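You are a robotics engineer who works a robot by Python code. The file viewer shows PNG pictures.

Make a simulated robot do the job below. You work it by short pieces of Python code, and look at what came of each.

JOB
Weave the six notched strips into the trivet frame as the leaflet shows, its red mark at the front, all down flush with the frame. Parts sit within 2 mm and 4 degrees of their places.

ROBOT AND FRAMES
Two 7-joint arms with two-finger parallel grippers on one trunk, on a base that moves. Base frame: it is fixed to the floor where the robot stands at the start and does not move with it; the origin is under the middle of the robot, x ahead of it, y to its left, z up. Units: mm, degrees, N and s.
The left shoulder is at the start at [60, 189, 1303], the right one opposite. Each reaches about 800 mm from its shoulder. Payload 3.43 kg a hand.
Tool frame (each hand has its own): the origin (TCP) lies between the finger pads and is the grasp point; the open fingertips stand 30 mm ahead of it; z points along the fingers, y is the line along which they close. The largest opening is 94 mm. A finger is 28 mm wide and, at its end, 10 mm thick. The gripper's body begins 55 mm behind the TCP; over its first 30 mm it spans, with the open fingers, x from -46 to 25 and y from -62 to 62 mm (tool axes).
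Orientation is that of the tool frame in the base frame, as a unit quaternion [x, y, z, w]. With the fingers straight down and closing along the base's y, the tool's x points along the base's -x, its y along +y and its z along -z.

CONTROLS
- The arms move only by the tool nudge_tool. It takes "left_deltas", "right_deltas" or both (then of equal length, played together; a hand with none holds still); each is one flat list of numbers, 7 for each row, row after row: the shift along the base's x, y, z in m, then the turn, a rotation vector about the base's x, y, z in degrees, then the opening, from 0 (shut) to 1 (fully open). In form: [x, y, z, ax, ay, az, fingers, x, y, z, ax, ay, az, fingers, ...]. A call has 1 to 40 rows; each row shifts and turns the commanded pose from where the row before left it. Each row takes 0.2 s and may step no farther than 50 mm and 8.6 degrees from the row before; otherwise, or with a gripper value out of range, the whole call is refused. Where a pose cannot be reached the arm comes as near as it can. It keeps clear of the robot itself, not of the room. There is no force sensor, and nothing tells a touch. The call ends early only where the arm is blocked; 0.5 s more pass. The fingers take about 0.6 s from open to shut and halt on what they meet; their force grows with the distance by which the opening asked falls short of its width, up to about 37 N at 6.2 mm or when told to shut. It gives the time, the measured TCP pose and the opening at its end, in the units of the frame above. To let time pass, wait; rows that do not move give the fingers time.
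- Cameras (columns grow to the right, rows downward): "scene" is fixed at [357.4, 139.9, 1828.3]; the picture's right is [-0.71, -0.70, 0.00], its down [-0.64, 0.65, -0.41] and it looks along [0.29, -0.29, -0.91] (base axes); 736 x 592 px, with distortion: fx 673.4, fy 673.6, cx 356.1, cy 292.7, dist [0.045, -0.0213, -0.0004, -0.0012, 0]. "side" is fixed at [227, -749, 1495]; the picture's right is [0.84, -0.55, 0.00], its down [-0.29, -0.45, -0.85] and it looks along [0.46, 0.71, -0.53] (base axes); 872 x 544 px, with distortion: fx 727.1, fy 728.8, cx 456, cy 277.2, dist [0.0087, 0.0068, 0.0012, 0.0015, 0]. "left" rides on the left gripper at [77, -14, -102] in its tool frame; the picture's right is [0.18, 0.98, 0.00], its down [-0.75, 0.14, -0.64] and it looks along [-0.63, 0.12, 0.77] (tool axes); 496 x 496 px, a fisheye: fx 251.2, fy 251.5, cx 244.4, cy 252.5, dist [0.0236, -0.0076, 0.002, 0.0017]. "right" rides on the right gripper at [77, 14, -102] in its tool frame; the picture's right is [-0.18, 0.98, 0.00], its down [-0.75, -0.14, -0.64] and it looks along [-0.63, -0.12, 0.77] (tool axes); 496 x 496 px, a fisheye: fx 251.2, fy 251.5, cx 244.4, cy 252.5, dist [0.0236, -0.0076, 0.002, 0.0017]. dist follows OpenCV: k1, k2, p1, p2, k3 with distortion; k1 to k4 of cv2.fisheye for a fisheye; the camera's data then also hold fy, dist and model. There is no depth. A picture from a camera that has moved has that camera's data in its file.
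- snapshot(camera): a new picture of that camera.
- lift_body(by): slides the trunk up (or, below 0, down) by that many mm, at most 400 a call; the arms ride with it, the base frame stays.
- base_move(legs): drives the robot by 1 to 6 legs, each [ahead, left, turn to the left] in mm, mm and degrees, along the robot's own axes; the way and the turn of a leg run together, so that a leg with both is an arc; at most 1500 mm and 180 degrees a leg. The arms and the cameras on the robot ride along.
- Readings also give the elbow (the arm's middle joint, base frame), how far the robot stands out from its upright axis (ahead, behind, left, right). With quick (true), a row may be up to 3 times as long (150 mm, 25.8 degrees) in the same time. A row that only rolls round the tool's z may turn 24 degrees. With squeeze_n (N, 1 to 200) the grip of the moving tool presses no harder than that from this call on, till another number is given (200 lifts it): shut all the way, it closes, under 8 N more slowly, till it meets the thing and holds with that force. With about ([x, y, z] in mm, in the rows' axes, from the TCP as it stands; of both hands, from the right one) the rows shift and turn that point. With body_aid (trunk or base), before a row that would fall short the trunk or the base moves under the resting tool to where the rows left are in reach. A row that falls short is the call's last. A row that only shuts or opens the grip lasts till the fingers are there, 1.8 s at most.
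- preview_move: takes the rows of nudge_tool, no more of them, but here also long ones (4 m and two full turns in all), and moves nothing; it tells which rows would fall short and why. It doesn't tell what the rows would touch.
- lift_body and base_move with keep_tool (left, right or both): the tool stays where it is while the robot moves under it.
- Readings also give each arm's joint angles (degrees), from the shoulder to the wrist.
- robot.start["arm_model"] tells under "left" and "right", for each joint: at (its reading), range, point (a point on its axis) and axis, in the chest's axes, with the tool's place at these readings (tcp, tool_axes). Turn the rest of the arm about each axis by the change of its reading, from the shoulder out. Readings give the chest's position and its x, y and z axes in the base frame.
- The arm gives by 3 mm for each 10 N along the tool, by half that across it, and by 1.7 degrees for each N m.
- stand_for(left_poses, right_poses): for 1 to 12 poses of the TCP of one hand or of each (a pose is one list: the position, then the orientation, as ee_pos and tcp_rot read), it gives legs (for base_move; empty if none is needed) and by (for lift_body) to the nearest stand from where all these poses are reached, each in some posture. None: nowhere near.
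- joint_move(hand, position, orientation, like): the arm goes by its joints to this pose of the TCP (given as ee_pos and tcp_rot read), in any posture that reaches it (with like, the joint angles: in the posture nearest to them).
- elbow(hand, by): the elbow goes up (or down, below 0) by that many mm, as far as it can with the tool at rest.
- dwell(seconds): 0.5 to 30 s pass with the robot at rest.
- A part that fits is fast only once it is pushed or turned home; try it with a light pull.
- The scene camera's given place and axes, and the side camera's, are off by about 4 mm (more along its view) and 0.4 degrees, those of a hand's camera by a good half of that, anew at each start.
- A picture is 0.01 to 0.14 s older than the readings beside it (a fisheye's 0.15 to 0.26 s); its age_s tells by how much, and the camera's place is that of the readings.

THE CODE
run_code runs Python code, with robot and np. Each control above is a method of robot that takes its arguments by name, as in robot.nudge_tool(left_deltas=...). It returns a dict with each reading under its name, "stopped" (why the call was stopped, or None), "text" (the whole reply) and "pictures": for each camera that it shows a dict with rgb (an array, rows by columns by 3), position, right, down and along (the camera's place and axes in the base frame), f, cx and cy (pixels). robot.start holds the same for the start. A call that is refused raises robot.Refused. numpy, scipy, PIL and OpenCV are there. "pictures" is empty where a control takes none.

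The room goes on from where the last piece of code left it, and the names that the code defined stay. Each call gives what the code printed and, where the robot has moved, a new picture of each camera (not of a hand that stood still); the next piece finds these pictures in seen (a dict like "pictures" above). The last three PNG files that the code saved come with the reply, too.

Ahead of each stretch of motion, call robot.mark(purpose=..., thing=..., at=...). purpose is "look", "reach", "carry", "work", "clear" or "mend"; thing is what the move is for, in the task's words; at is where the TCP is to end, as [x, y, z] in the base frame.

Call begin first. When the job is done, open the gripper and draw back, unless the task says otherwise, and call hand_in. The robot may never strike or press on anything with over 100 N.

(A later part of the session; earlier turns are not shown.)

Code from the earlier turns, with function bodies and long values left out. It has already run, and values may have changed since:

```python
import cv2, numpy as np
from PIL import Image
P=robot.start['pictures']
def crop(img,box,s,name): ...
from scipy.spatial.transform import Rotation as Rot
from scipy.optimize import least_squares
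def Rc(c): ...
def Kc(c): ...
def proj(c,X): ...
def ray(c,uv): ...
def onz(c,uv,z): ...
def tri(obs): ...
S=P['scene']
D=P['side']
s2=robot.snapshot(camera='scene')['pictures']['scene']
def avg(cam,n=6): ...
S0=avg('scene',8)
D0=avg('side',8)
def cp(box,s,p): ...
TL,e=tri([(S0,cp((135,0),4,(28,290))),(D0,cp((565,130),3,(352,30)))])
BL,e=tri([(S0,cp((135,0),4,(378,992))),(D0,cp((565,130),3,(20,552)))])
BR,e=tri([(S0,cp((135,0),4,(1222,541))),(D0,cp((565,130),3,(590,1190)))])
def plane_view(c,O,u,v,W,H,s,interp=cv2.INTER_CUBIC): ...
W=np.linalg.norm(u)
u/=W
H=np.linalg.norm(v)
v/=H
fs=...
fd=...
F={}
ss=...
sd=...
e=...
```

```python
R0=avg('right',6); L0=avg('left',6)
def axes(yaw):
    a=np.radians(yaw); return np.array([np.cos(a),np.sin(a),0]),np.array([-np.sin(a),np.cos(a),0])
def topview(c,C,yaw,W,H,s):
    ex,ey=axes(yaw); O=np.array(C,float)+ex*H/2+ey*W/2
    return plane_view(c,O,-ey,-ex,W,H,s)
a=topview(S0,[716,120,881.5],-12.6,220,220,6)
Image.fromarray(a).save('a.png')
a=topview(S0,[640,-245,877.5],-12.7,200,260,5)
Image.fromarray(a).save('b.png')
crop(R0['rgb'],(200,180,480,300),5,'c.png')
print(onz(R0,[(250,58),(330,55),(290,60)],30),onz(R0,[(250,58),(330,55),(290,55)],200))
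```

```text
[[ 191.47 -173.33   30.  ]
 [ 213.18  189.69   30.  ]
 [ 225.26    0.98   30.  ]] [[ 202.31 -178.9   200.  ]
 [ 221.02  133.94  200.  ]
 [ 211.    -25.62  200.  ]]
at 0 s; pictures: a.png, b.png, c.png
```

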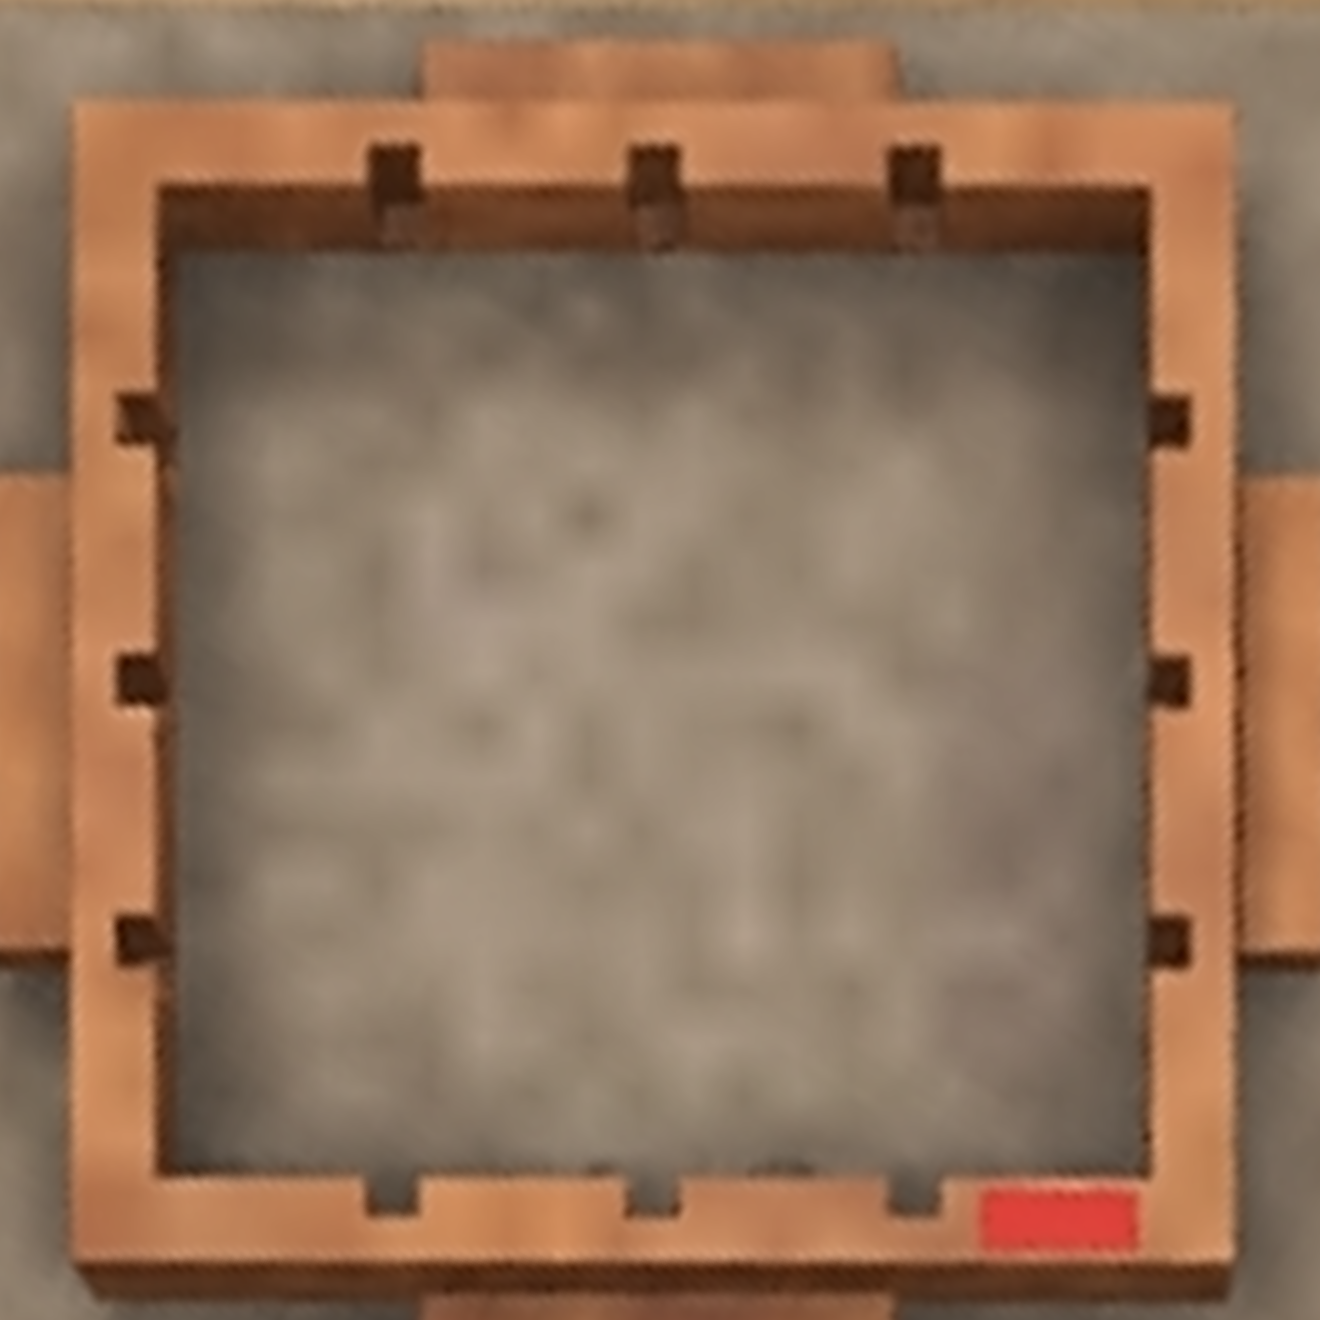

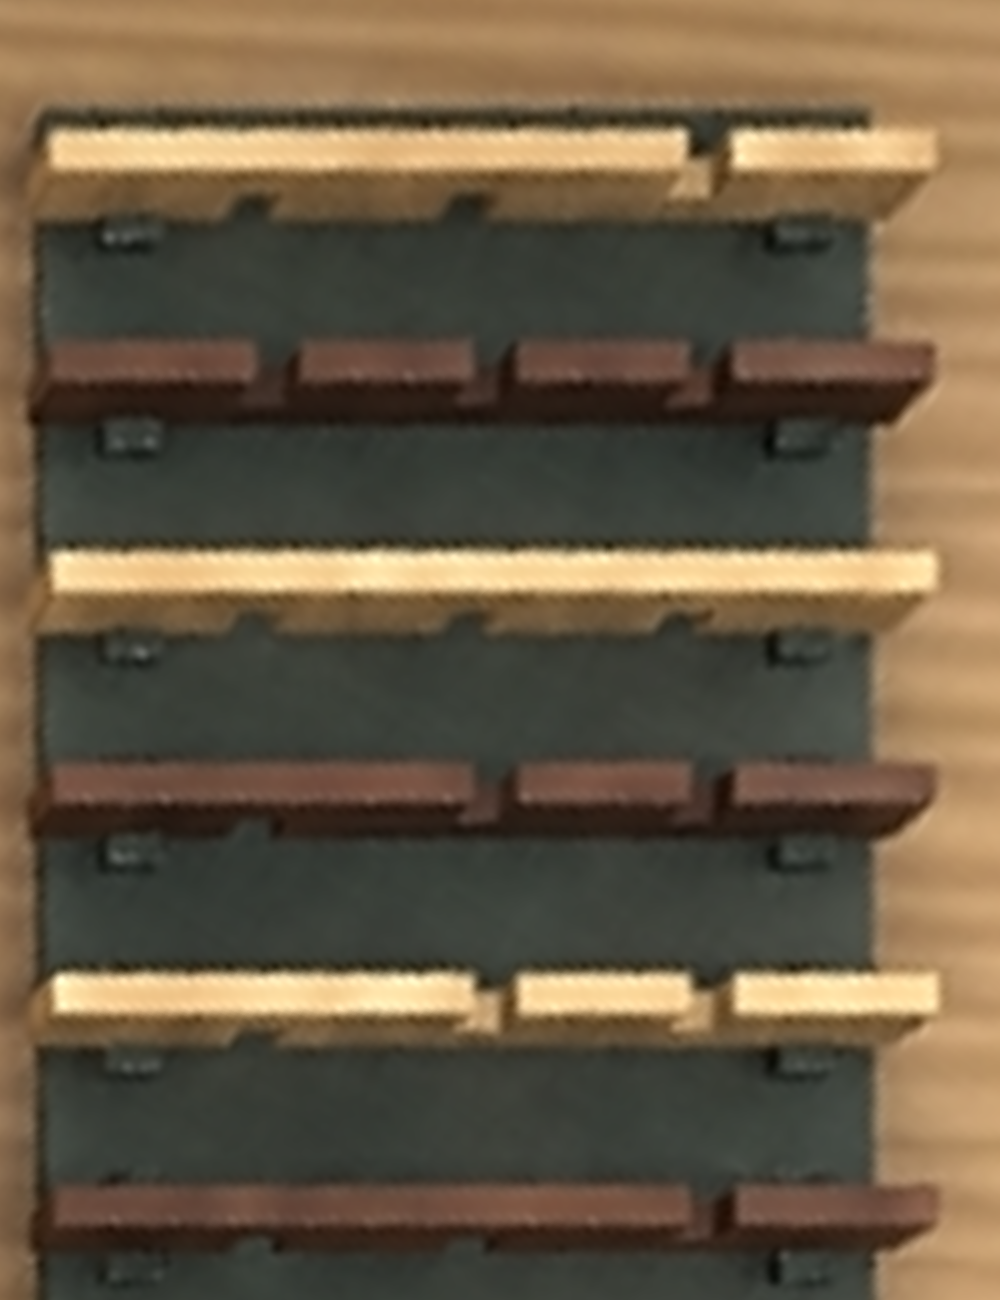

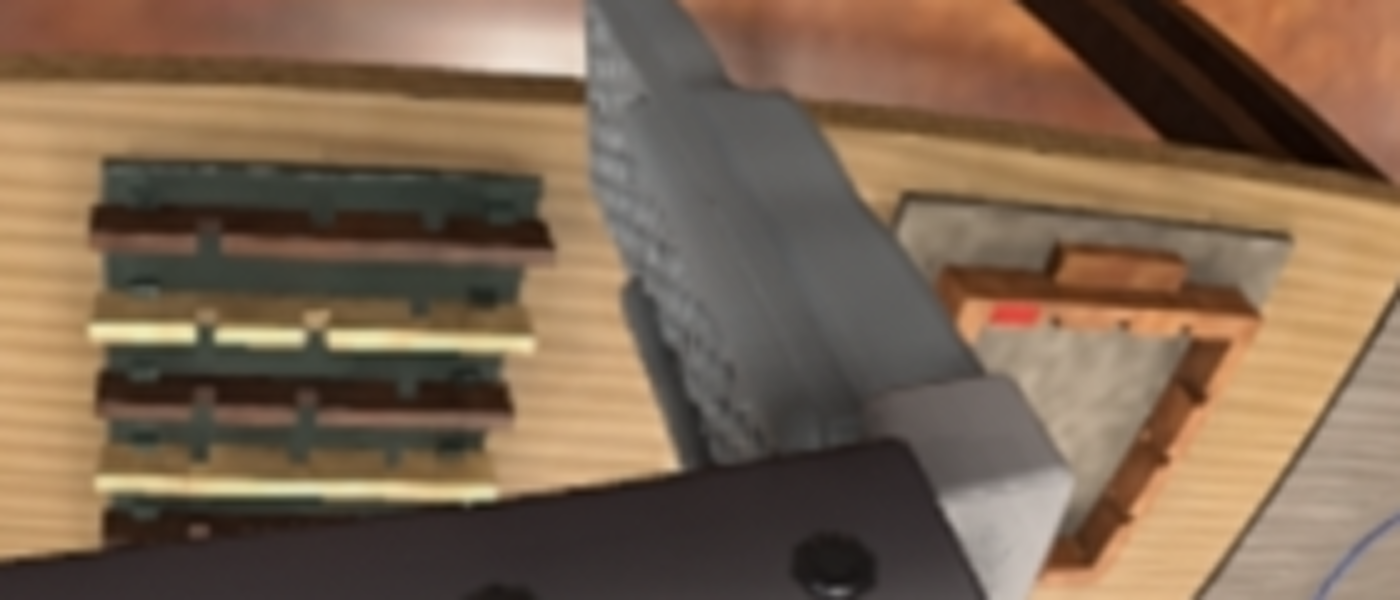

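```python
from scipy.ndimage import map_coordinates, gaussian_filter
from scipy.spatial import cKDTree
# ---------- parameter store ----------
PV={};PS={};P0={}
def par(n,v,s):
    v=np.atleast_1d(np.array(v,float)); PV[n]=v.copy(); P0[n]=v.copy(); PS[n]=np.ones_like(v)*np.array(s,float)
par('fd',[96.5,82.6,89.3,4.5,43.3,26],[3,3,3,1,2,4])   # A,B,C,halfslot,pitch,height
par('sd',[88.3,4,22,4.5],[3,1,4,1])                    # halflen, halfthick, height, halfnotch
par('frame',[714,121,881.5,0,0,-12.6],[20,20,20,.01,.01,5])
par('plate',[716,121,855.5,0,0,-12.6],[20,20,20,.01,.01,5]); par('pd',[125.3],[3])
PAT={1:'ddu',2:'duu',3:'duu',4:'ddd',5:'uuu',6:'ddu'}  # from +y end to -y end
cen=[(537.3,-221.6),(578.5,-230.7),(619.7,-239.7),(660.7,-249.4),(701.3,-258.3),(742.6,-267.3)]
par('rackz',[877.6],[20])
for i in range(1,7): par('r%d'%i,[*cen[i-1],-12.75],[20,20,5])
for n in('scene','side'): par(n,np.zeros(6),[2,2,4,.25,.25,.25]); par(n+'_b',[0],[.5])
for n in('left','right'): par(n,np.zeros(6),[1.3,1.3,2,.15,.15,.15]); par(n+'_b',[0],[.5])
def Tm(p):
    T=np.eye(4);T[:3,3]=p[:3];T[:3,:3]=Rot.from_euler('xyz',p[3:6],degrees=True).as_matrix();return T
def app(T,X): return X@T[:3,:3].T+T[:3,3]
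def frame_geo(V):
    A,B,C,w,p,H=V['fd']; h=V['sd'][2]; E=[];Bx=[]
    for k in range(4):
        e=[((A,-A,0),(A,A,0)),((A,-A,-H),(A,A,-H)),((A,A,0),(A,A,-H)),((B,-B,-H),(B,B,-H))]
        ys=[-B,-p-w,-p+w,-w,w,p-w,p+w,B]; b=[((C,-A,-H),(A,A,0)),((B,-A,-H),(A,A,-h))]
        for j in range(0,8,2):
            e.append(((B,ys[j],0),(B,ys[j+1],0))); b.append(((B,ys[j] if j else -A,-H),(C,ys[j+1] if j<6 else A,0)))
        for c in(-p,0,p):
            e+=[((B,c-w,0),(C,c-w,0)),((B,c+w,0),(C,c+w,0)),((C,c-w,0),(C,c+w,0)),((B,c-w,0),(B,c-w,-h)),((B,c+w,0),(B,c+w,-h))]
        b.append(((A,-41,-H),(A+15,41,-H+12)))
        Rk=np.round(Rot.from_euler('z',90*k,degrees=True).as_matrix())
        E.append(np.array(e)@Rk.T); bb=np.array(b)@Rk.T; Bx.append(np.stack([bb.min(1),bb.max(1)],1))
    return np.concatenate(E),np.concatenate(Bx)
def plate_geo(V):
    a=V['pd'][0]; c=[(a,a,0),(a,-a,0),(-a,-a,0),(-a,a,0)]
    return np.array([(c[i],c[(i+1)%4]) for i in range(4)]),np.array([((-a,-a,-8),(a,a,0))])
def strip_geo(V,pat):   # along local y, top at z=0
    L,t,h,w=V['sd']; p=V['fd'][4]
    top=[(L,0)];bot=[(L,-h)];Bx=[];y0=L
    for c,k in zip((p,0,-p),pat):
        if k=='u': top+=[(c+w,0),(c+w,-h/2),(c-w,-h/2),(c-w,0)]; Bx.append(((-t,c-w,-h),(t,c+w,-h/2)))
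        else: bot+=[(c+w,-h),(c+w,-h/2),(c-w,-h/2),(c-w,-h)]; Bx.append(((-t,c-w,-h/2),(t,c+w,0)))
        Bx.append(((-t,c+w,-h),(t,y0,0))); y0=c-w
    Bx.append(((-t,-L,-h),(t,y0,0)))
    poly=top+[(-L,0),(-L,-h)]+bot[::-1];E=[]
    for i,a in enumerate(poly):
        b=poly[(i+1)%len(poly)]
        E+=[((t,*a),(t,*b)),((-t,*a),(-t,*b)),((-t,*a),(t,*a))]
    return np.array(E),np.array(Bx)
def camT(V,pic):   # true camera pose (cam->base)
    c=pic['c'];T=np.eye(4);T[:3,:3]=Rc(c).T;T[:3,3]=c['position']
    T=T@Tm(V[pic['cam']])
    if pic.get('n'):
        d=Tm(V[pic['n']]); T2=T.copy(); T2[:3,:3]=d[:3,:3]@T[:3,:3]; T2[:3,3]+=d[:3,3]; T=T2
    return T
def camd(V,pic):
    T=camT(V,pic);c=dict(pic['c']);c['position']=T[:3,3];c['right'],c['down'],c['along']=T[:3,:3].T;return c
def objT(V,pic,o):
    k=o[0]
    if k in('frame','plate'): return Tm(V[k])
    if k=='rack': r=V['r%d'%o[1]]; return Tm([r[0],r[1],V['rackz'][0],0,0,r[2]])
    if k=='free': return Tm(V[o[2]])
    if k=='set': return Tm(V['frame'])@Tm(V[o[2]])
    if k=='held': return toolT(V,o[3])@Tm(V[o[2]])
def geo(V,o,cache):
    key=o[0] if o[0] in('frame','plate') else PAT[o[1]]
    if key not in cache: cache[key]=frame_geo(V) if key=='frame' else plate_geo(V) if key=='plate' else strip_geo(V,key)
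    return cache[key]
def hidden(C,X,T,Bx):
    Ti=np.linalg.inv(T);c=app(Ti,C[None])[0];x=app(Ti,X);d=c-x;d/=np.linalg.norm(d,axis=1)[:,None];d[np.abs(d)<1e-9]=1e-9
    lo=(Bx[None,:,0]+.02-x[:,None])/d[:,None];hi=(Bx[None,:,1]-.02-x[:,None])/d[:,None]
    t0=np.minimum(lo,hi).max(2);t1=np.maximum(lo,hi).min(2)
    return ((t1>t0)&(t1>0)).any(1)
def samples(V,pic,step=2.,endpx=1.5):
    c=camd(V,pic);cache={};out=[]
    for oi,o in enumerate(pic['objs']):
        E,_=geo(V,o,cache);T=objT(V,pic,o);a=app(T,E[:,0]);b=app(T,E[:,1]);l=np.linalg.norm(proj(c,a)-proj(c,b),axis=1)
        for ei in range(len(E)):
            n=max(int(l[ei]/.7),2)
            for s in (np.arange(n)+.5)/n: out.append((oi,ei,s,*(a[ei]+s*(b[ei]-a[ei])),*((b[ei]-a[ei])/np.linalg.norm(b[ei]-a[ei])),min(s,1-s)*l[ei]))
    out=np.array(out);X=out[:,3:6];vis=np.ones(len(X),bool)
    for o in pic['objs']: vis&=~hidden(c['position'],X,objT(V,pic,o),geo(V,o,cache)[1])
    for T,Bx in pic.get('occ',[]): vis&=~hidden(c['position'],X,T,Bx)
    uv=proj(c,X);h,w=c['rgb'].shape[:2];vis&=(uv[:,0]>4)&(uv[:,0]<w-5)&(uv[:,1]>4)&(uv[:,1]<h-5)
    if c['model']=='fisheye': vis&=np.hypot(uv[:,0]-c['cx'],uv[:,1]-c['cy'])<285
    out=out[vis];uv=uv[vis]
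    if pic.get('mask') is not None:
        k=pic['mask'][uv[:,1].round().astype(int),uv[:,0].round().astype(int)]==0;out=out[k];uv=uv[k]
    tg=proj(c,out[:,3:6]+.05*out[:,6:9])-uv;tg/=np.linalg.norm(tg,axis=1)[:,None]
    return out,uv,tg
def measure(V,pic,r=2.,sep=2.5,thr=5):
    out,uv,tg=samples(V,pic);nm=np.c_[-tg[:,1],tg[:,0]]
    tr=cKDTree(uv);ok=out[:,9]>1.3
    for i,nb in enumerate(tr.query_ball_point(uv,sep)):
        if not ok[i]: continue
        nb=np.array(nb);d=uv[nb]-uv[i]
        if ((np.abs(d@nm[i])>.5)&(np.abs(d@tg[i])<1.)).any(): ok[i]=False
    ok&=(np.arange(len(ok))%2==0)|(out[:,9]<4)
    out,uv,tg,nm=out[ok],uv[ok],tg[ok],nm[ok]
    if 'sm' not in pic:
        from scipy.ndimage import spline_filter
        im=pic['c'].get('f32',pic['c']['rgb'].astype(np.float32)); pic['sm']=[spline_filter(gaussian_filter(im[...,k].astype(float),.5)) for k in range(3)]
    ts=np.arange(-r-1.5,r+1.51,.1);pts=uv[:,None]+ts[None,:,None]*nm[:,None]
    pr=np.stack([map_coordinates(pic['sm'][k],[pts[...,1],pts[...,0]],order=3,prefilter=False,mode='nearest') for k in range(3)],-1)
    g=np.linalg.norm(pr[:,10:]-pr[:,:-10],axis=2);tt=ts[5:-5]
    pk=np.zeros_like(g,bool);pk[:,1:-1]=(g[:,1:-1]>=g[:,:-2])&(g[:,1:-1]>g[:,2:]);pk&=np.abs(tt)<=r
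    sc=np.where(pk,g*np.exp(-.5*(tt/(r*.8))**2),0);j=sc.argmax(1);I=np.arange(len(j));good=(sc[I,j]>0)&(g[I,j]>thr);j=np.clip(j,6,len(tt)-7)
    den=g[I,j-1]-2*g[I,j]+g[I,j+1];off=tt[j]+.1*np.clip(.5*(g[I,j-1]-g[I,j+1])/np.where(np.abs(den)<1e-9,-1e-9,den),-1,1)
    lum=pr@np.array([.3,.59,.11]);l1=lum[I,np.clip(j+5+12,0,len(ts)-1)];l0=lum[I,np.clip(j+5-12,0,len(ts)-1)]
    con=(l1-l0)/(l1+l0+1)
    pic['m']=dict(oi=out[good,0].astype(int),ei=out[good,1].astype(int),s=out[good,2],q=(uv+off[:,None]*nm)[good],n=nm[good],w=np.clip(g[I,j][good]/30,0.15,1),con=con[good])
def picres(V,pic,cache):
    m=pic['m'];X=np.zeros((len(m['s']),3))
    for oi,o in enumerate(pic['objs']):
        k=m['oi']==oi
        if k.any():
            E=geo(V,o,cache)[0][m['ei'][k]];X[k]=app(objT(V,pic,o),E[:,0]+m['s'][k,None]*(E[:,1]-E[:,0]))
    return ((proj(camd(V,pic),X)-m['q'])*m['n']).sum(1)-V[pic['cam']+'_b'][0]*m['con']
def solve(pics,names,its=4,sig=.6,extra=None,hub=.25):
    x=np.concatenate([PV[n] for n in names]);sp=np.cumsum([0]+[len(PV[n]) for n in names])
    x0=np.concatenate([P0[n] for n in names]);s0=np.concatenate([PS[n] for n in names])
    def mk(x):
        V=dict(PV)
        for i,n in enumerate(names): V[n]=x[sp[i]:sp[i+1]]
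        return V
    def f(x):
        V=mk(x);cache={};return np.concatenate([picres(V,p,cache) for p in pics])
    w0=np.concatenate([p['m']['w'] for p in pics])/sig
    ex=(lambda x:np.asarray(extra(mk(x)),float)) if extra else (lambda x:np.zeros(0))
    r=f(x);e=ex(x);I=np.eye(len(x))*1e-3
    J=np.stack([(f(x+d)-r)/1e-3 for d in I],1);Je=np.stack([(ex(x+d)-e)/1e-3 for d in I],1)
    for it in range(its):
        r=f(x);e=ex(x);hb=max(hub,1.5*np.median(np.abs(r)));w=w0/np.sqrt(1+(r/hb)**2)
        Hs=(J*w[:,None]**2).T@J+np.diag(1/s0**2)+Je.T@Je
        x=x-np.linalg.solve(Hs,J.T@(w*w*r)+(x-x0)/s0**2+Je.T@e)
    sd=np.sqrt(np.diag(np.linalg.inv(Hs)))
    for i,n in enumerate(names): PV[n]=x[sp[i]:sp[i+1]].copy(); SD[n]=sd[sp[i]:sp[i+1]]
SD={}
def fit(pics,names,rs=(3,2,1.5,1.2),extra=None,show=True):
    for r in rs:
        for p in pics: measure(PV,p,r,sep=max(2.3,r))
        solve(pics,names,its=6,extra=extra)
    if show:
        print('res',[(p['cam'],len(p['m']['s']),round(float(np.median(np.abs(picres(PV,p,{})))),3)) for p in pics if len(p['m']['s'])])
        for n in names: print(n,PV[n],'+-',SD[n])
def overlay(pic,box,s,name,meas=False):
    x0,y0,x1,y1=box;im=cv2.resize(pic['c']['rgb'][y0:y1,x0:x1],None,fx=s,fy=s,interpolation=cv2.INTER_CUBIC)
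    out,uv,tg=samples(PV,pic)
    for u in uv[::2]: cv2.circle(im,(int((u[0]-x0+.5)*s),int((u[1]-y0+.5)*s)),1 if s>4 else 0,(0,255,255),-1)
    if meas:
        for u in pic['m']['q']: cv2.circle(im,(int((u[0]-x0+.5)*s),int((u[1]-y0+.5)*s)),1,(255,0,255),-1)
    Image.fromarray(im).save(name)
ALL=[('frame',),('plate',)]+[('rack',i) for i in range(1,7)]
pS=dict(c=S0,cam='scene',objs=ALL);pD=dict(c=D0,cam='side',objs=ALL)
# coarse camera alignment from the hand-picked points
obs=[(cp((70,285),5,fs[k]),cp((315,220),6,fd[k])) for k in fs]+[(cp((305,180),6,a[j]),cp((390,345),5,b[j])) for a,b in zip(ss,sd) for j in(0,1)]
def f(x):
    V=dict(PV);V['scene']=x[:6];V['side']=x[6:];a=camd(V,pS);b=camd(V,pD);r=[]
    for u,v in obs:
        X,_=tri([(a,u),(b,v)]);r+=list((proj(a,X)[0]-u)/.4)+list((proj(b,X)[0]-v)/.4)
    return np.r_[r,x/np.r_[PS['scene'],PS['side']]]
x=least_squares(f,np.zeros(12)).x;PV['scene']=x[:6];PV['side']=x[6:];print(x)
a=camd(PV,pS);b=camd(PV,pD);XX=np.array([tri([(a,u),(b,v)])[0] for u,v in obs])
PV['frame'][:3]=XX[:4].mean(0);PV['plate'][:3]=XX[8:12].mean(0);PV['rackz'][0]=XX[12:,2].mean()
for i in range(6): PV['r%d'%(i+1)][:2]=XX[12+2*i:14+2*i,:2].mean(0)
RN=['r%d'%i for i in range(1,7)]
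def flat(V): return [(V['frame'][2]-V['fd'][5]-V['plate'][2])/.05]
fit([pS,pD],['fd','sd','frame','plate','pd','rackz','scene','side','scene_b','side_b']+RN,rs=(2,1.5,1.2),extra=flat)
overlay(pS,(70,180,500,530),3,'a.png');overlay(pD,(315,220,650,530),4,'b.png')
```

```text
[-1.   -0.81  3.35  0.15 -0.39 -0.23 -1.26  0.03 -3.49 -0.06 -0.06  0.12]
res [('scene', 2882, 0.075), ('side', 2716, 0.095)]
fd [96.28 82.73 89.24  4.55 43.29 26.24] +- [0.39 0.34 0.38 0.11 0.2  0.16]
sd [88.25  3.84 21.53  4.48] +- [0.36 0.03 0.14 0.11]
frame [716.17 120.02 883.14  -0.     0.   -12.23] +- [2.36 2.62 2.77 0.01 0.01 0.14]
plate [715.88 119.4  856.87   0.    -0.   -12.23] +- [2.37 2.63 2.85 0.01 0.01 0.14]
pd [125.04] +- [0.51]
rackz [877.75] +- [2.78]
scene [-1.24 -1.02  4.01  0.24 -0.11 -0.4 ] +- [1.85 1.73 2.95 0.07 0.09 0.13]
side [-1.71  0.12 -4.31 -0.03 -0.09  0.05] +- [1.76 1.85 2.97 0.04 0.11 0.08]
scene_b [0.16] +- [0.05]
side_b [0.17] +- [0.06]
r1 [ 538.92 -222.38  -12.21] +- [1.82 2.   0.14]
r2 [ 580.16 -231.21  -12.26] +- [1.87 2.04 0.14]
r3 [ 621.44 -240.27  -12.2 ] +- [1.93 2.08 0.14]
r4 [ 662.68 -249.15  -12.24] +- [2.01 2.12 0.14]
r5 [ 703.9  -258.15  -12.21] +- [2.1  2.16 0.15]
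r6 [ 745.13 -267.11  -12.21] +- [2.19 2.21 0.14]
at 0 s; pictures: a.png, b.png
```

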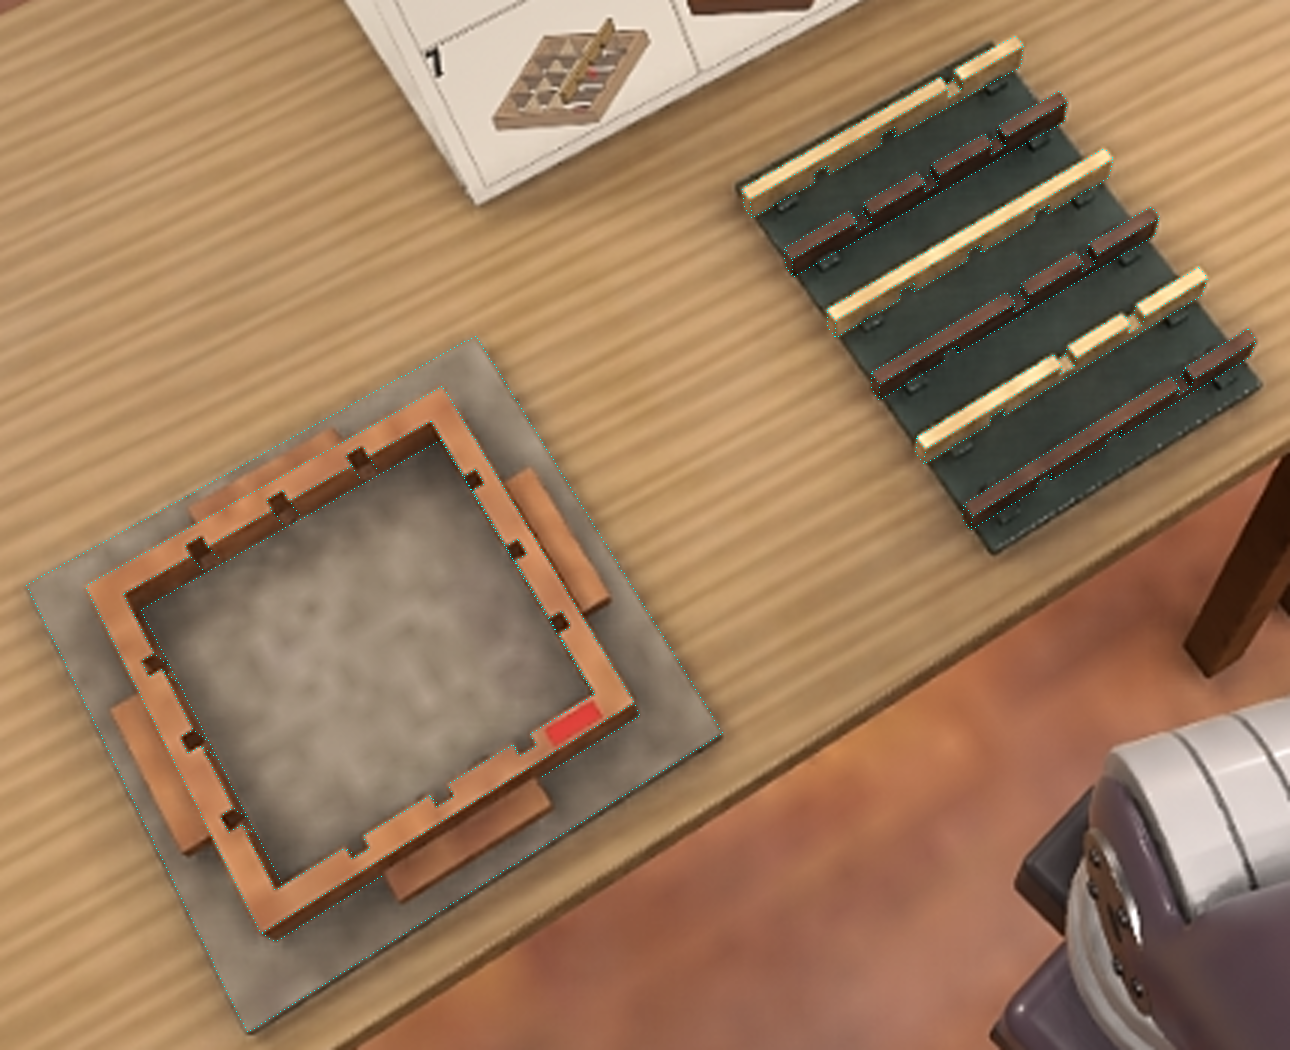

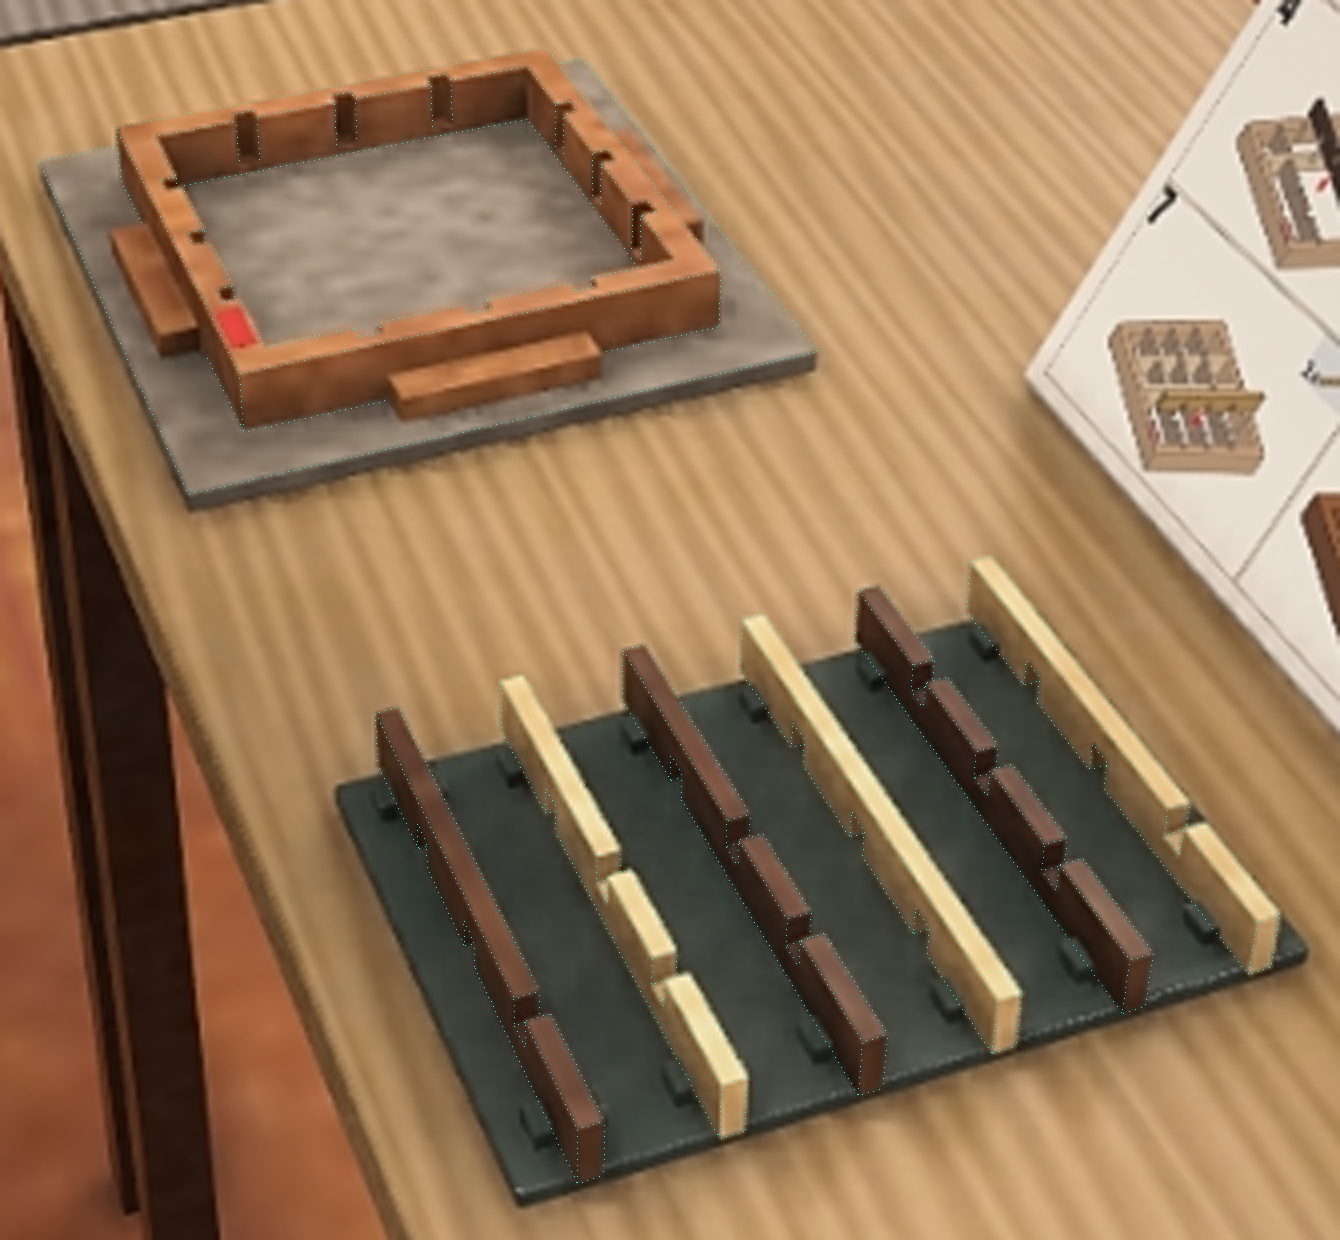

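```python
HAND={}
def Tpose(p,q):
    T=np.eye(4);T[:3,:3]=Rot.from_quat(q).as_matrix();T[:3,3]=p;return T
def camframe(c):
    T=np.eye(4);T[:3,:3]=Rc(c).T;T[:3,3]=c['position'];return T
for h,c in(('right',R0),('left',L0)):
    Tt=Tpose(robot.start[h+'_ee_pos'],robot.start[h+'_tcp_rot']);X=np.linalg.inv(Tt)@camframe(c);print(h,X.round(4).tolist())
def bodymask(h):
    m=np.zeros((496,496),np.uint8)
    if h=='right': pl=[(80,296),(230,283),(384,262),(400,290),(414,332),(440,380),(442,496),(45,496),(48,400),(68,345)]
    else: pl=[(98,274),(250,291),(402,299),(415,350),(440,400),(445,496),(42,496),(44,400),(72,345)]
    cv2.fillPoly(m,[np.array(pl)],1);return m
def fingerocc(Tt,o):
    a=o/2-2.5
    B=[((-16.5,a,-5),(16.5,a+17,33)),((-16.5,a,-60),(16.5,a+25,0)),((-20,a,-60),(25,a+25,-40))]
    B+=[((b[0][0],-b[1][1],b[0][2]),(b[1][0],-b[0][1],b[1][2])) for b in B]
    return [(Tt,np.array(B,float))]
cnt=[0]
def handpic(h,c,rd,objs):
    cnt[0]+=1;n='n%d'%cnt[0];par(n,np.zeros(6),[.7,.7,.5,.12,.12,.12])
    return dict(c=c,cam=h,objs=objs,n=n,mask=bodymask(h),rd=rd,occ=fingerocc(Tpose(rd[h+'_ee_pos'],rd[h+'_tcp_rot']),rd[h+'_opening']))
pR0=handpic('right',R0,robot.start,ALL);pL0=handpic('left',L0,robot.start,ALL)
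GN=['fd','sd','frame','plate','pd','rackz','scene','side','scene_b','side_b']+RN
fit([pS,pD,pR0,pL0],GN+['right','left','right_b','left_b',pR0['n'],pL0['n']],rs=(3,2,1.5,1.2),extra=flat)
overlay(pR0,(200,180,480,320),5,'a.png');overlay(pL0,(60,160,340,320),5,'b.png')
def quat(psi): return (Rot.from_euler('z',psi,degrees=True)*Rot.from_quat([0,1,0,0])).as_quat()
poses=[[539,-222,890,*quat(77.8)],[745,-267,890,*quat(77.8)],[745,-267,960,*quat(77.8)],[760,110,890,*quat(77.8)],[745,165,890,*quat(167.8)],[745,165,960,*quat(167.8)]]
print(robot.stand_for(right_poses=[list(map(float,p)) for p in poses]))
```

```text
right [[-0.186, -0.7527, -0.6314, 75.5735], [0.9825, -0.143, -0.1189, 15.151], [-0.0009, -0.6425, 0.7663, -101.749], [0.0, 0.0, 0.0, 1.0]]
left [[0.1837, -0.7525, -0.6324, 75.9038], [0.983, 0.1407, 0.1181, -13.9], [0.0001, -0.6433, 0.7656, -101.8484], [0.0, 0.0, 0.0, 1.0]]
res [('scene', 2891, 0.074), ('side', 2720, 0.094), ('right', 859, 0.162), ('left', 545, 0.132)]
fd [96.49 82.88 89.39  4.54 43.38 26.05] +- [0.34 0.3  0.34 0.11 0.18 0.15]
sd [88.51  3.87 21.51  4.47] +- [0.32 0.03 0.13 0.11]
frame [718.73 118.54 881.99  -0.    -0.   -12.47] +- [1.84 1.56 1.94 0.01 0.01 0.1 ]
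plate [718.51 117.58 855.94   0.     0.   -12.45] +- [1.84 1.58 2.01 0.01 0.01 0.1 ]
pd [125.47] +- [0.45]
rackz [876.14] +- [1.95]
scene [-1.48 -1.18  4.36  0.31 -0.08 -0.16] +- [1.49 1.33 2.21 0.06 0.08 0.09]
side [-2.53  1.95 -6.34  0.01  0.1   0.18] +- [1.49 1.33 2.35 0.04 0.08 0.06]
scene_b [0.13] +- [0.05]
side_b [0.13] +- [0.06]
r1 [ 539.82 -223.73  -12.45] +- [1.3  1.18 0.11]
r2 [ 581.15 -232.72  -12.5 ] +- [1.38 1.21 0.1 ]
r3 [ 622.45 -242.    -12.44] +- [1.47 1.25 0.11]
r4 [ 663.8  -251.04  -12.49] +- [1.58 1.29 0.11]
r5 [ 705.09 -260.24  -12.47] +- [1.69 1.33 0.11]
r6 [ 746.39 -269.4   -12.47] +- [1.8  1.38 0.11]
right [ 1.05  0.47  0.01 -0.13  0.06 -0.14] +- [1.08 1.06 1.34 0.12 0.12 0.11]
left [-0.59 -0.   -0.81  0.04 -0.04 -0.18] +- [1.11 1.11 1.31 0.12 0.12 0.11]
right_b [0.53] +- [0.08]
left_b [0.8] +- [0.14]
n1 [ 0.16  0.28  0.04 -0.04 -0.07  0.09] +- [0.67 0.67 0.49 0.1  0.1  0.1 ]
n2 [-0.03 -0.18  0.04 -0.1   0.01  0.07] +- [0.67 0.67 0.49 0.1  0.11 0.1 ]
{'stopped': None, 'text': 'legs: [[300.0, 150.0, 0.0], [0.0, 0.0, 15.0]]\nby: 0.0', 'legs': [[300.0, 150.0, 0.0], [0.0, 0.0, 15.0]], 'by': 0.0, 'pictures': {}}
at 0 s; pictures: scene, side, a.png, b.png
```

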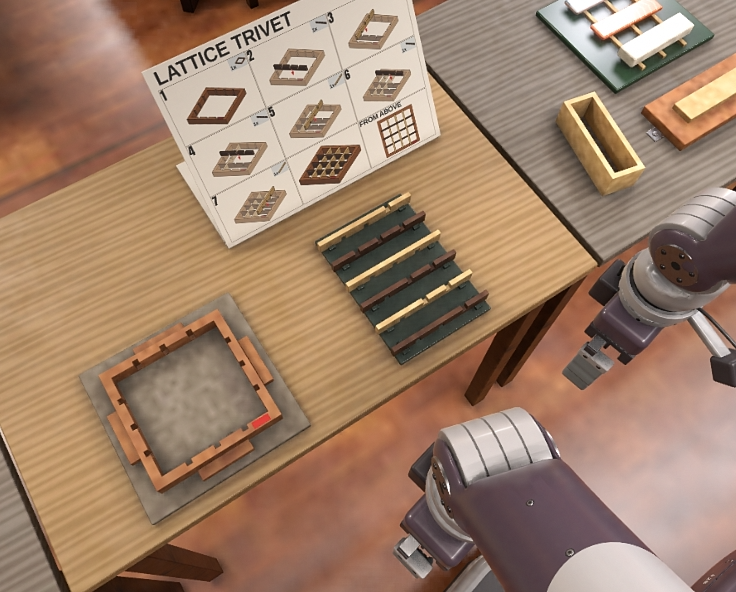

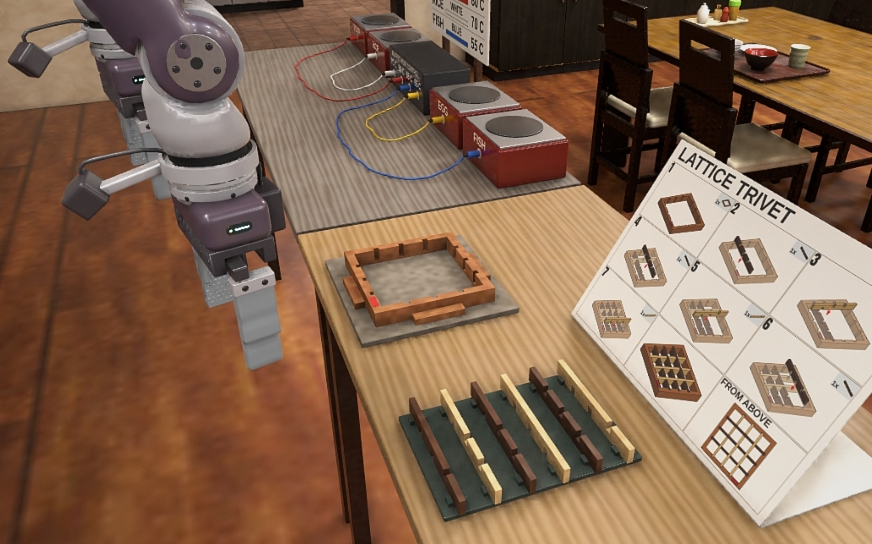

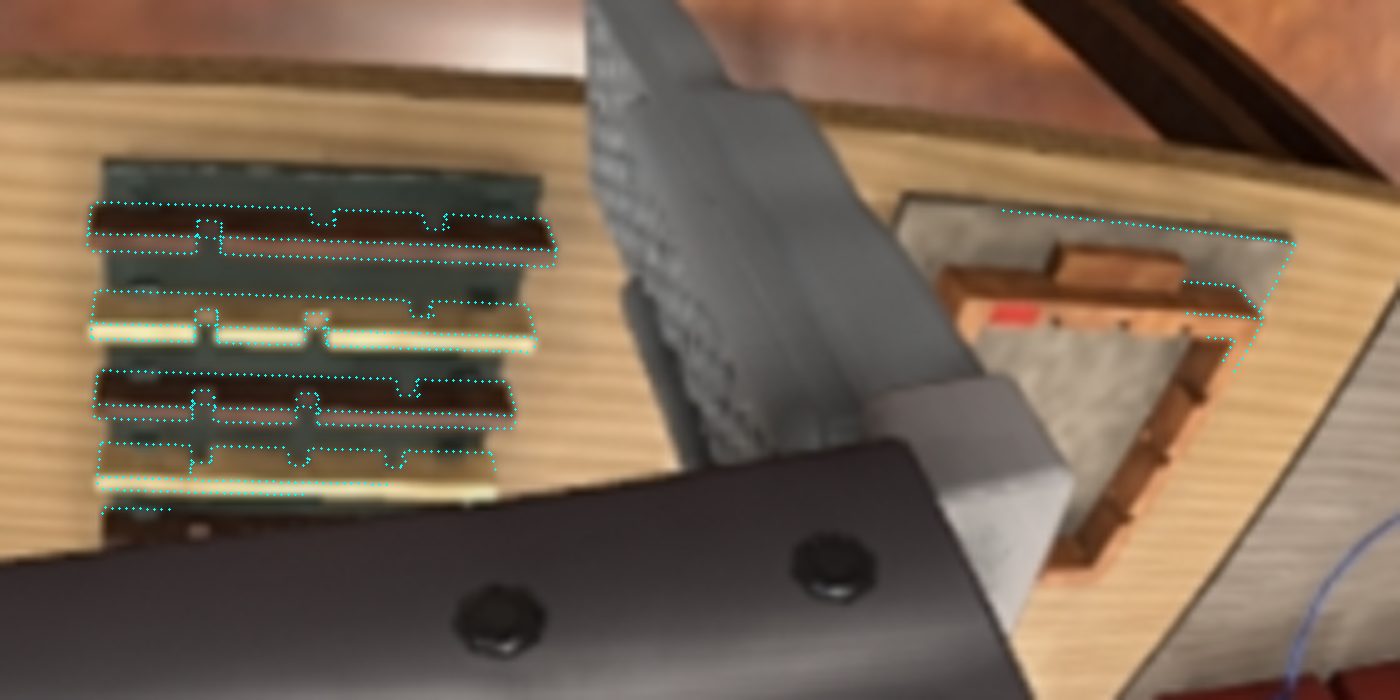

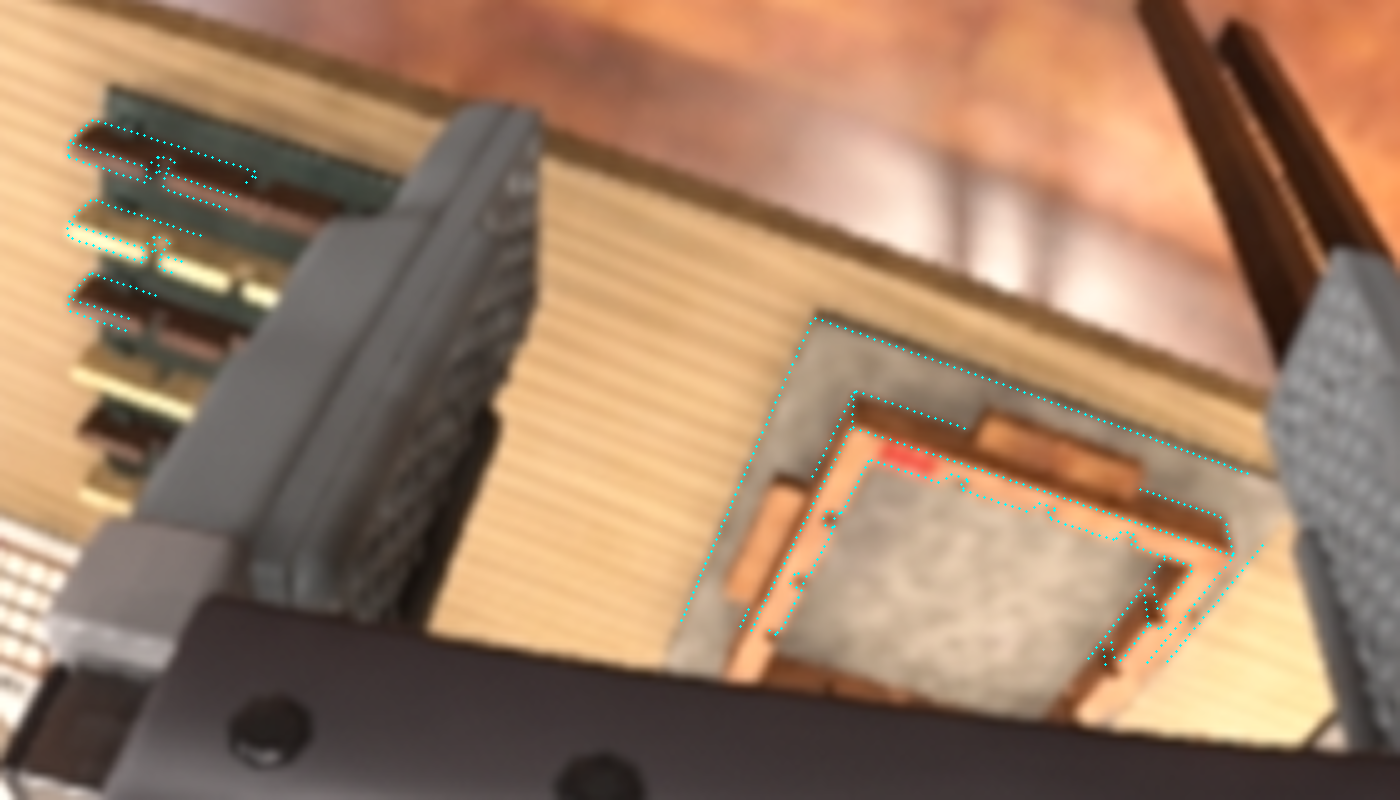

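```python
robot.mark(purpose='reach',thing='first dark strip (three notches up)',at=[700,-281,890])
r=robot.base_move(legs=[[185,0,35]])
print(r['text'])
```

```text
time: 2.5
left_ee_pos: [446.1, 280.3, 1199.1]
left_tcp_rot: [-0.3, 0.954, 0.0, -0.002]
left_opening: 94.3
left_joint angles: [-28.7, 14.9, 6.2, 119.5, 0.0, 39.5, 28.7]
left_elbow: [246.3, 258.3, 1591.1]
right_ee_pos: [590.9, 68.2, 1156.4]
right_tcp_rot: [-0.3, 0.954, -0.001, -0.001]
right_opening: 94.0
right_joint angles: [7.7, 9.8, 17.1, 125.0, 0.0, 28.2, -7.7]
right_elbow: [448.5, -4.1, 1586.4]
trunk travel left (down, up): [-875.0, 115.0]
robot x, y, heading: [177.4, 55.5, 34.9]
stands out: [405.0, 242.0, 277.0, 290.0]
chest position: [178.2, 55.2, 1302.2]
chest axes: [[0.8198, 0.5726, -0.0019], [-0.5726, 0.8198, 0.0004], [0.0018, 0.0008, 1.0]]
at 3 s; pictures: scene, right, left, side
```

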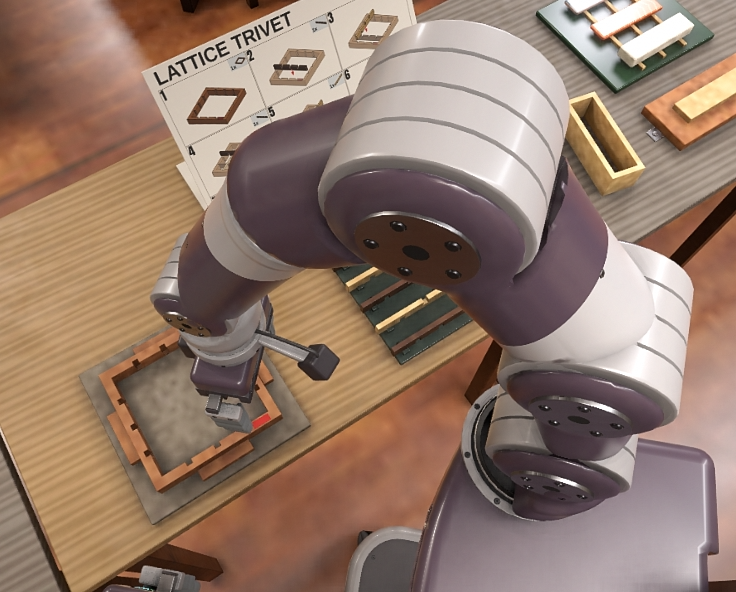

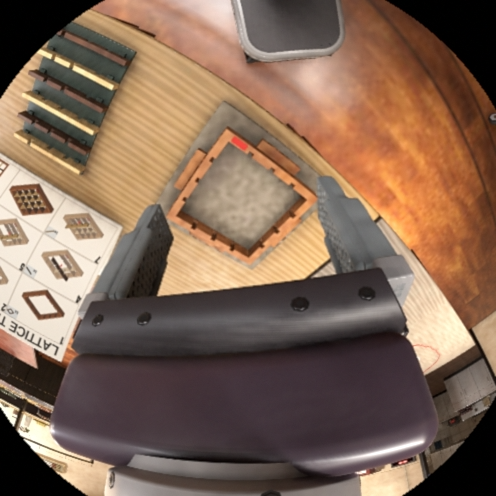

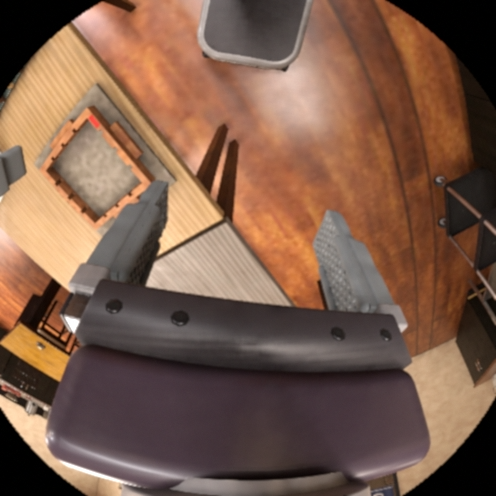

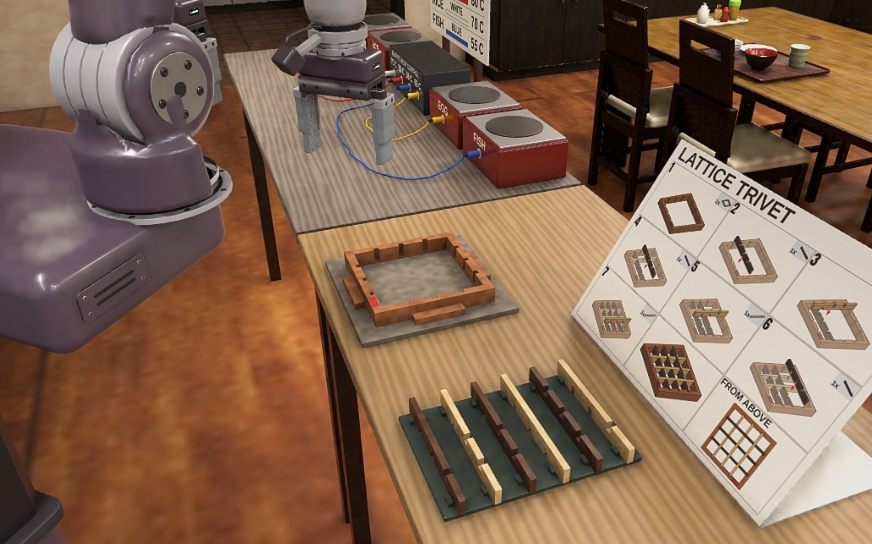

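```python
R1=avg('right',5);L1=avg('left',5);rd=r
for h,c in(('right',R1),('left',L1)):
    Tt=Tpose(rd[h+'_ee_pos'],rd[h+'_tcp_rot']);X=np.linalg.inv(Tt)@camframe(c);print(h,X.round(4).tolist())
pR1=handpic('right',R1,rd,ALL);pL1=handpic('left',L1,rd,ALL[:2])
PICS=[pS,pD,pR0,pL0,pR1,pL1]
HN=['right','left','right_b','left_b']
fit(PICS,GN+HN+[p['n'] for p in PICS[2:]],rs=(3,2,1.5,1.2),extra=flat)
overlay(pR1,(0,0,340,290),4,'a.png');overlay(pL1,(20,70,190,240),6,'b.png')
print(rd['right_ee_pos'],rd['right_tcp_rot'])
```

```text
right [[-0.1839, -0.7547, -0.6299, 77.6518], [0.983, -0.1422, -0.1165, 11.8093], [-0.0017, -0.6405, 0.7679, -103.1211], [0.0, 0.0, 0.0, 1.0]]
left [[0.1835, -0.7531, -0.6319, 76.323], [0.983, 0.1418, 0.1164, -14.6808], [0.002, -0.6424, 0.7662, -100.5272], [0.0, 0.0, 0.0, 1.0]]
res [('scene', 2891, 0.074), ('side', 2722, 0.095), ('right', 839, 0.162), ('left', 542, 0.141), ('right', 1910, 0.091), ('left', 626, 0.106)]
fd [96.3  82.68 89.19  4.54 43.27 26.04] +- [0.24 0.21 0.25 0.1  0.14 0.13]
sd [88.3   3.87 21.44  4.46] +- [0.23 0.03 0.11 0.11]
frame [718.94 116.92 882.08  -0.     0.   -12.54] +- [1.35 1.09 1.54 0.01 0.01 0.08]
plate [718.73 116.11 856.03   0.     0.   -12.49] +- [1.36 1.1  1.59 0.01 0.01 0.09]
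pd [125.15] +- [0.31]
rackz [876.49] +- [1.55]
scene [-1.82 -1.79  6.52  0.32 -0.03 -0.11] +- [1.25 1.23 1.59 0.06 0.07 0.08]
side [-2.76  1.93 -5.09 -0.02  0.16  0.2 ] +- [1.42 1.22 2.04 0.04 0.07 0.06]
scene_b [0.12] +- [0.05]
side_b [0.13] +- [0.06]
r1 [ 540.   -224.49  -12.49] +- [1.07 1.12 0.09]
r2 [ 581.25 -233.53  -12.54] +- [1.13 1.15 0.09]
r3 [ 622.45 -242.82  -12.49] +- [1.19 1.18 0.09]
r4 [ 663.71 -251.9   -12.53] +- [1.26 1.23 0.09]
r5 [ 704.89 -261.1   -12.5 ] +- [1.34 1.26 0.1 ]
r6 [ 746.1  -270.27  -12.51] +- [1.41 1.3  0.09]
right [ 1.26  1.07  0.35 -0.15  0.06 -0.13] +- [0.91 0.9  1.19 0.09 0.09 0.09]
left [-0.44  0.1  -0.25 -0.01 -0.14 -0.19] +- [0.9  1.04 1.19 0.11 0.1  0.09]
right_b [0.47] +- [0.06]
left_b [0.82] +- [0.12]
n1 [ 0.17  0.06 -0.08 -0.09 -0.02  0.03] +- [0.61 0.63 0.46 0.09 0.09 0.08]
n2 [ 0.15 -0.43 -0.18 -0.12  0.05  0.03] +- [0.63 0.64 0.47 0.09 0.09 0.08]
n3 [-0.01  0.29  0.17  0.08 -0.03  0.05] +- [0.6  0.61 0.45 0.08 0.09 0.08]
n4 [-0.27  0.18  0.21  0.03 -0.08  0.01] +- [0.61 0.65 0.47 0.09 0.09 0.09]
[590.9, 68.2, 1156.4] [-0.3, 0.954, -0.001, -0.001]
at 3 s; pictures: a.png, b.png
```

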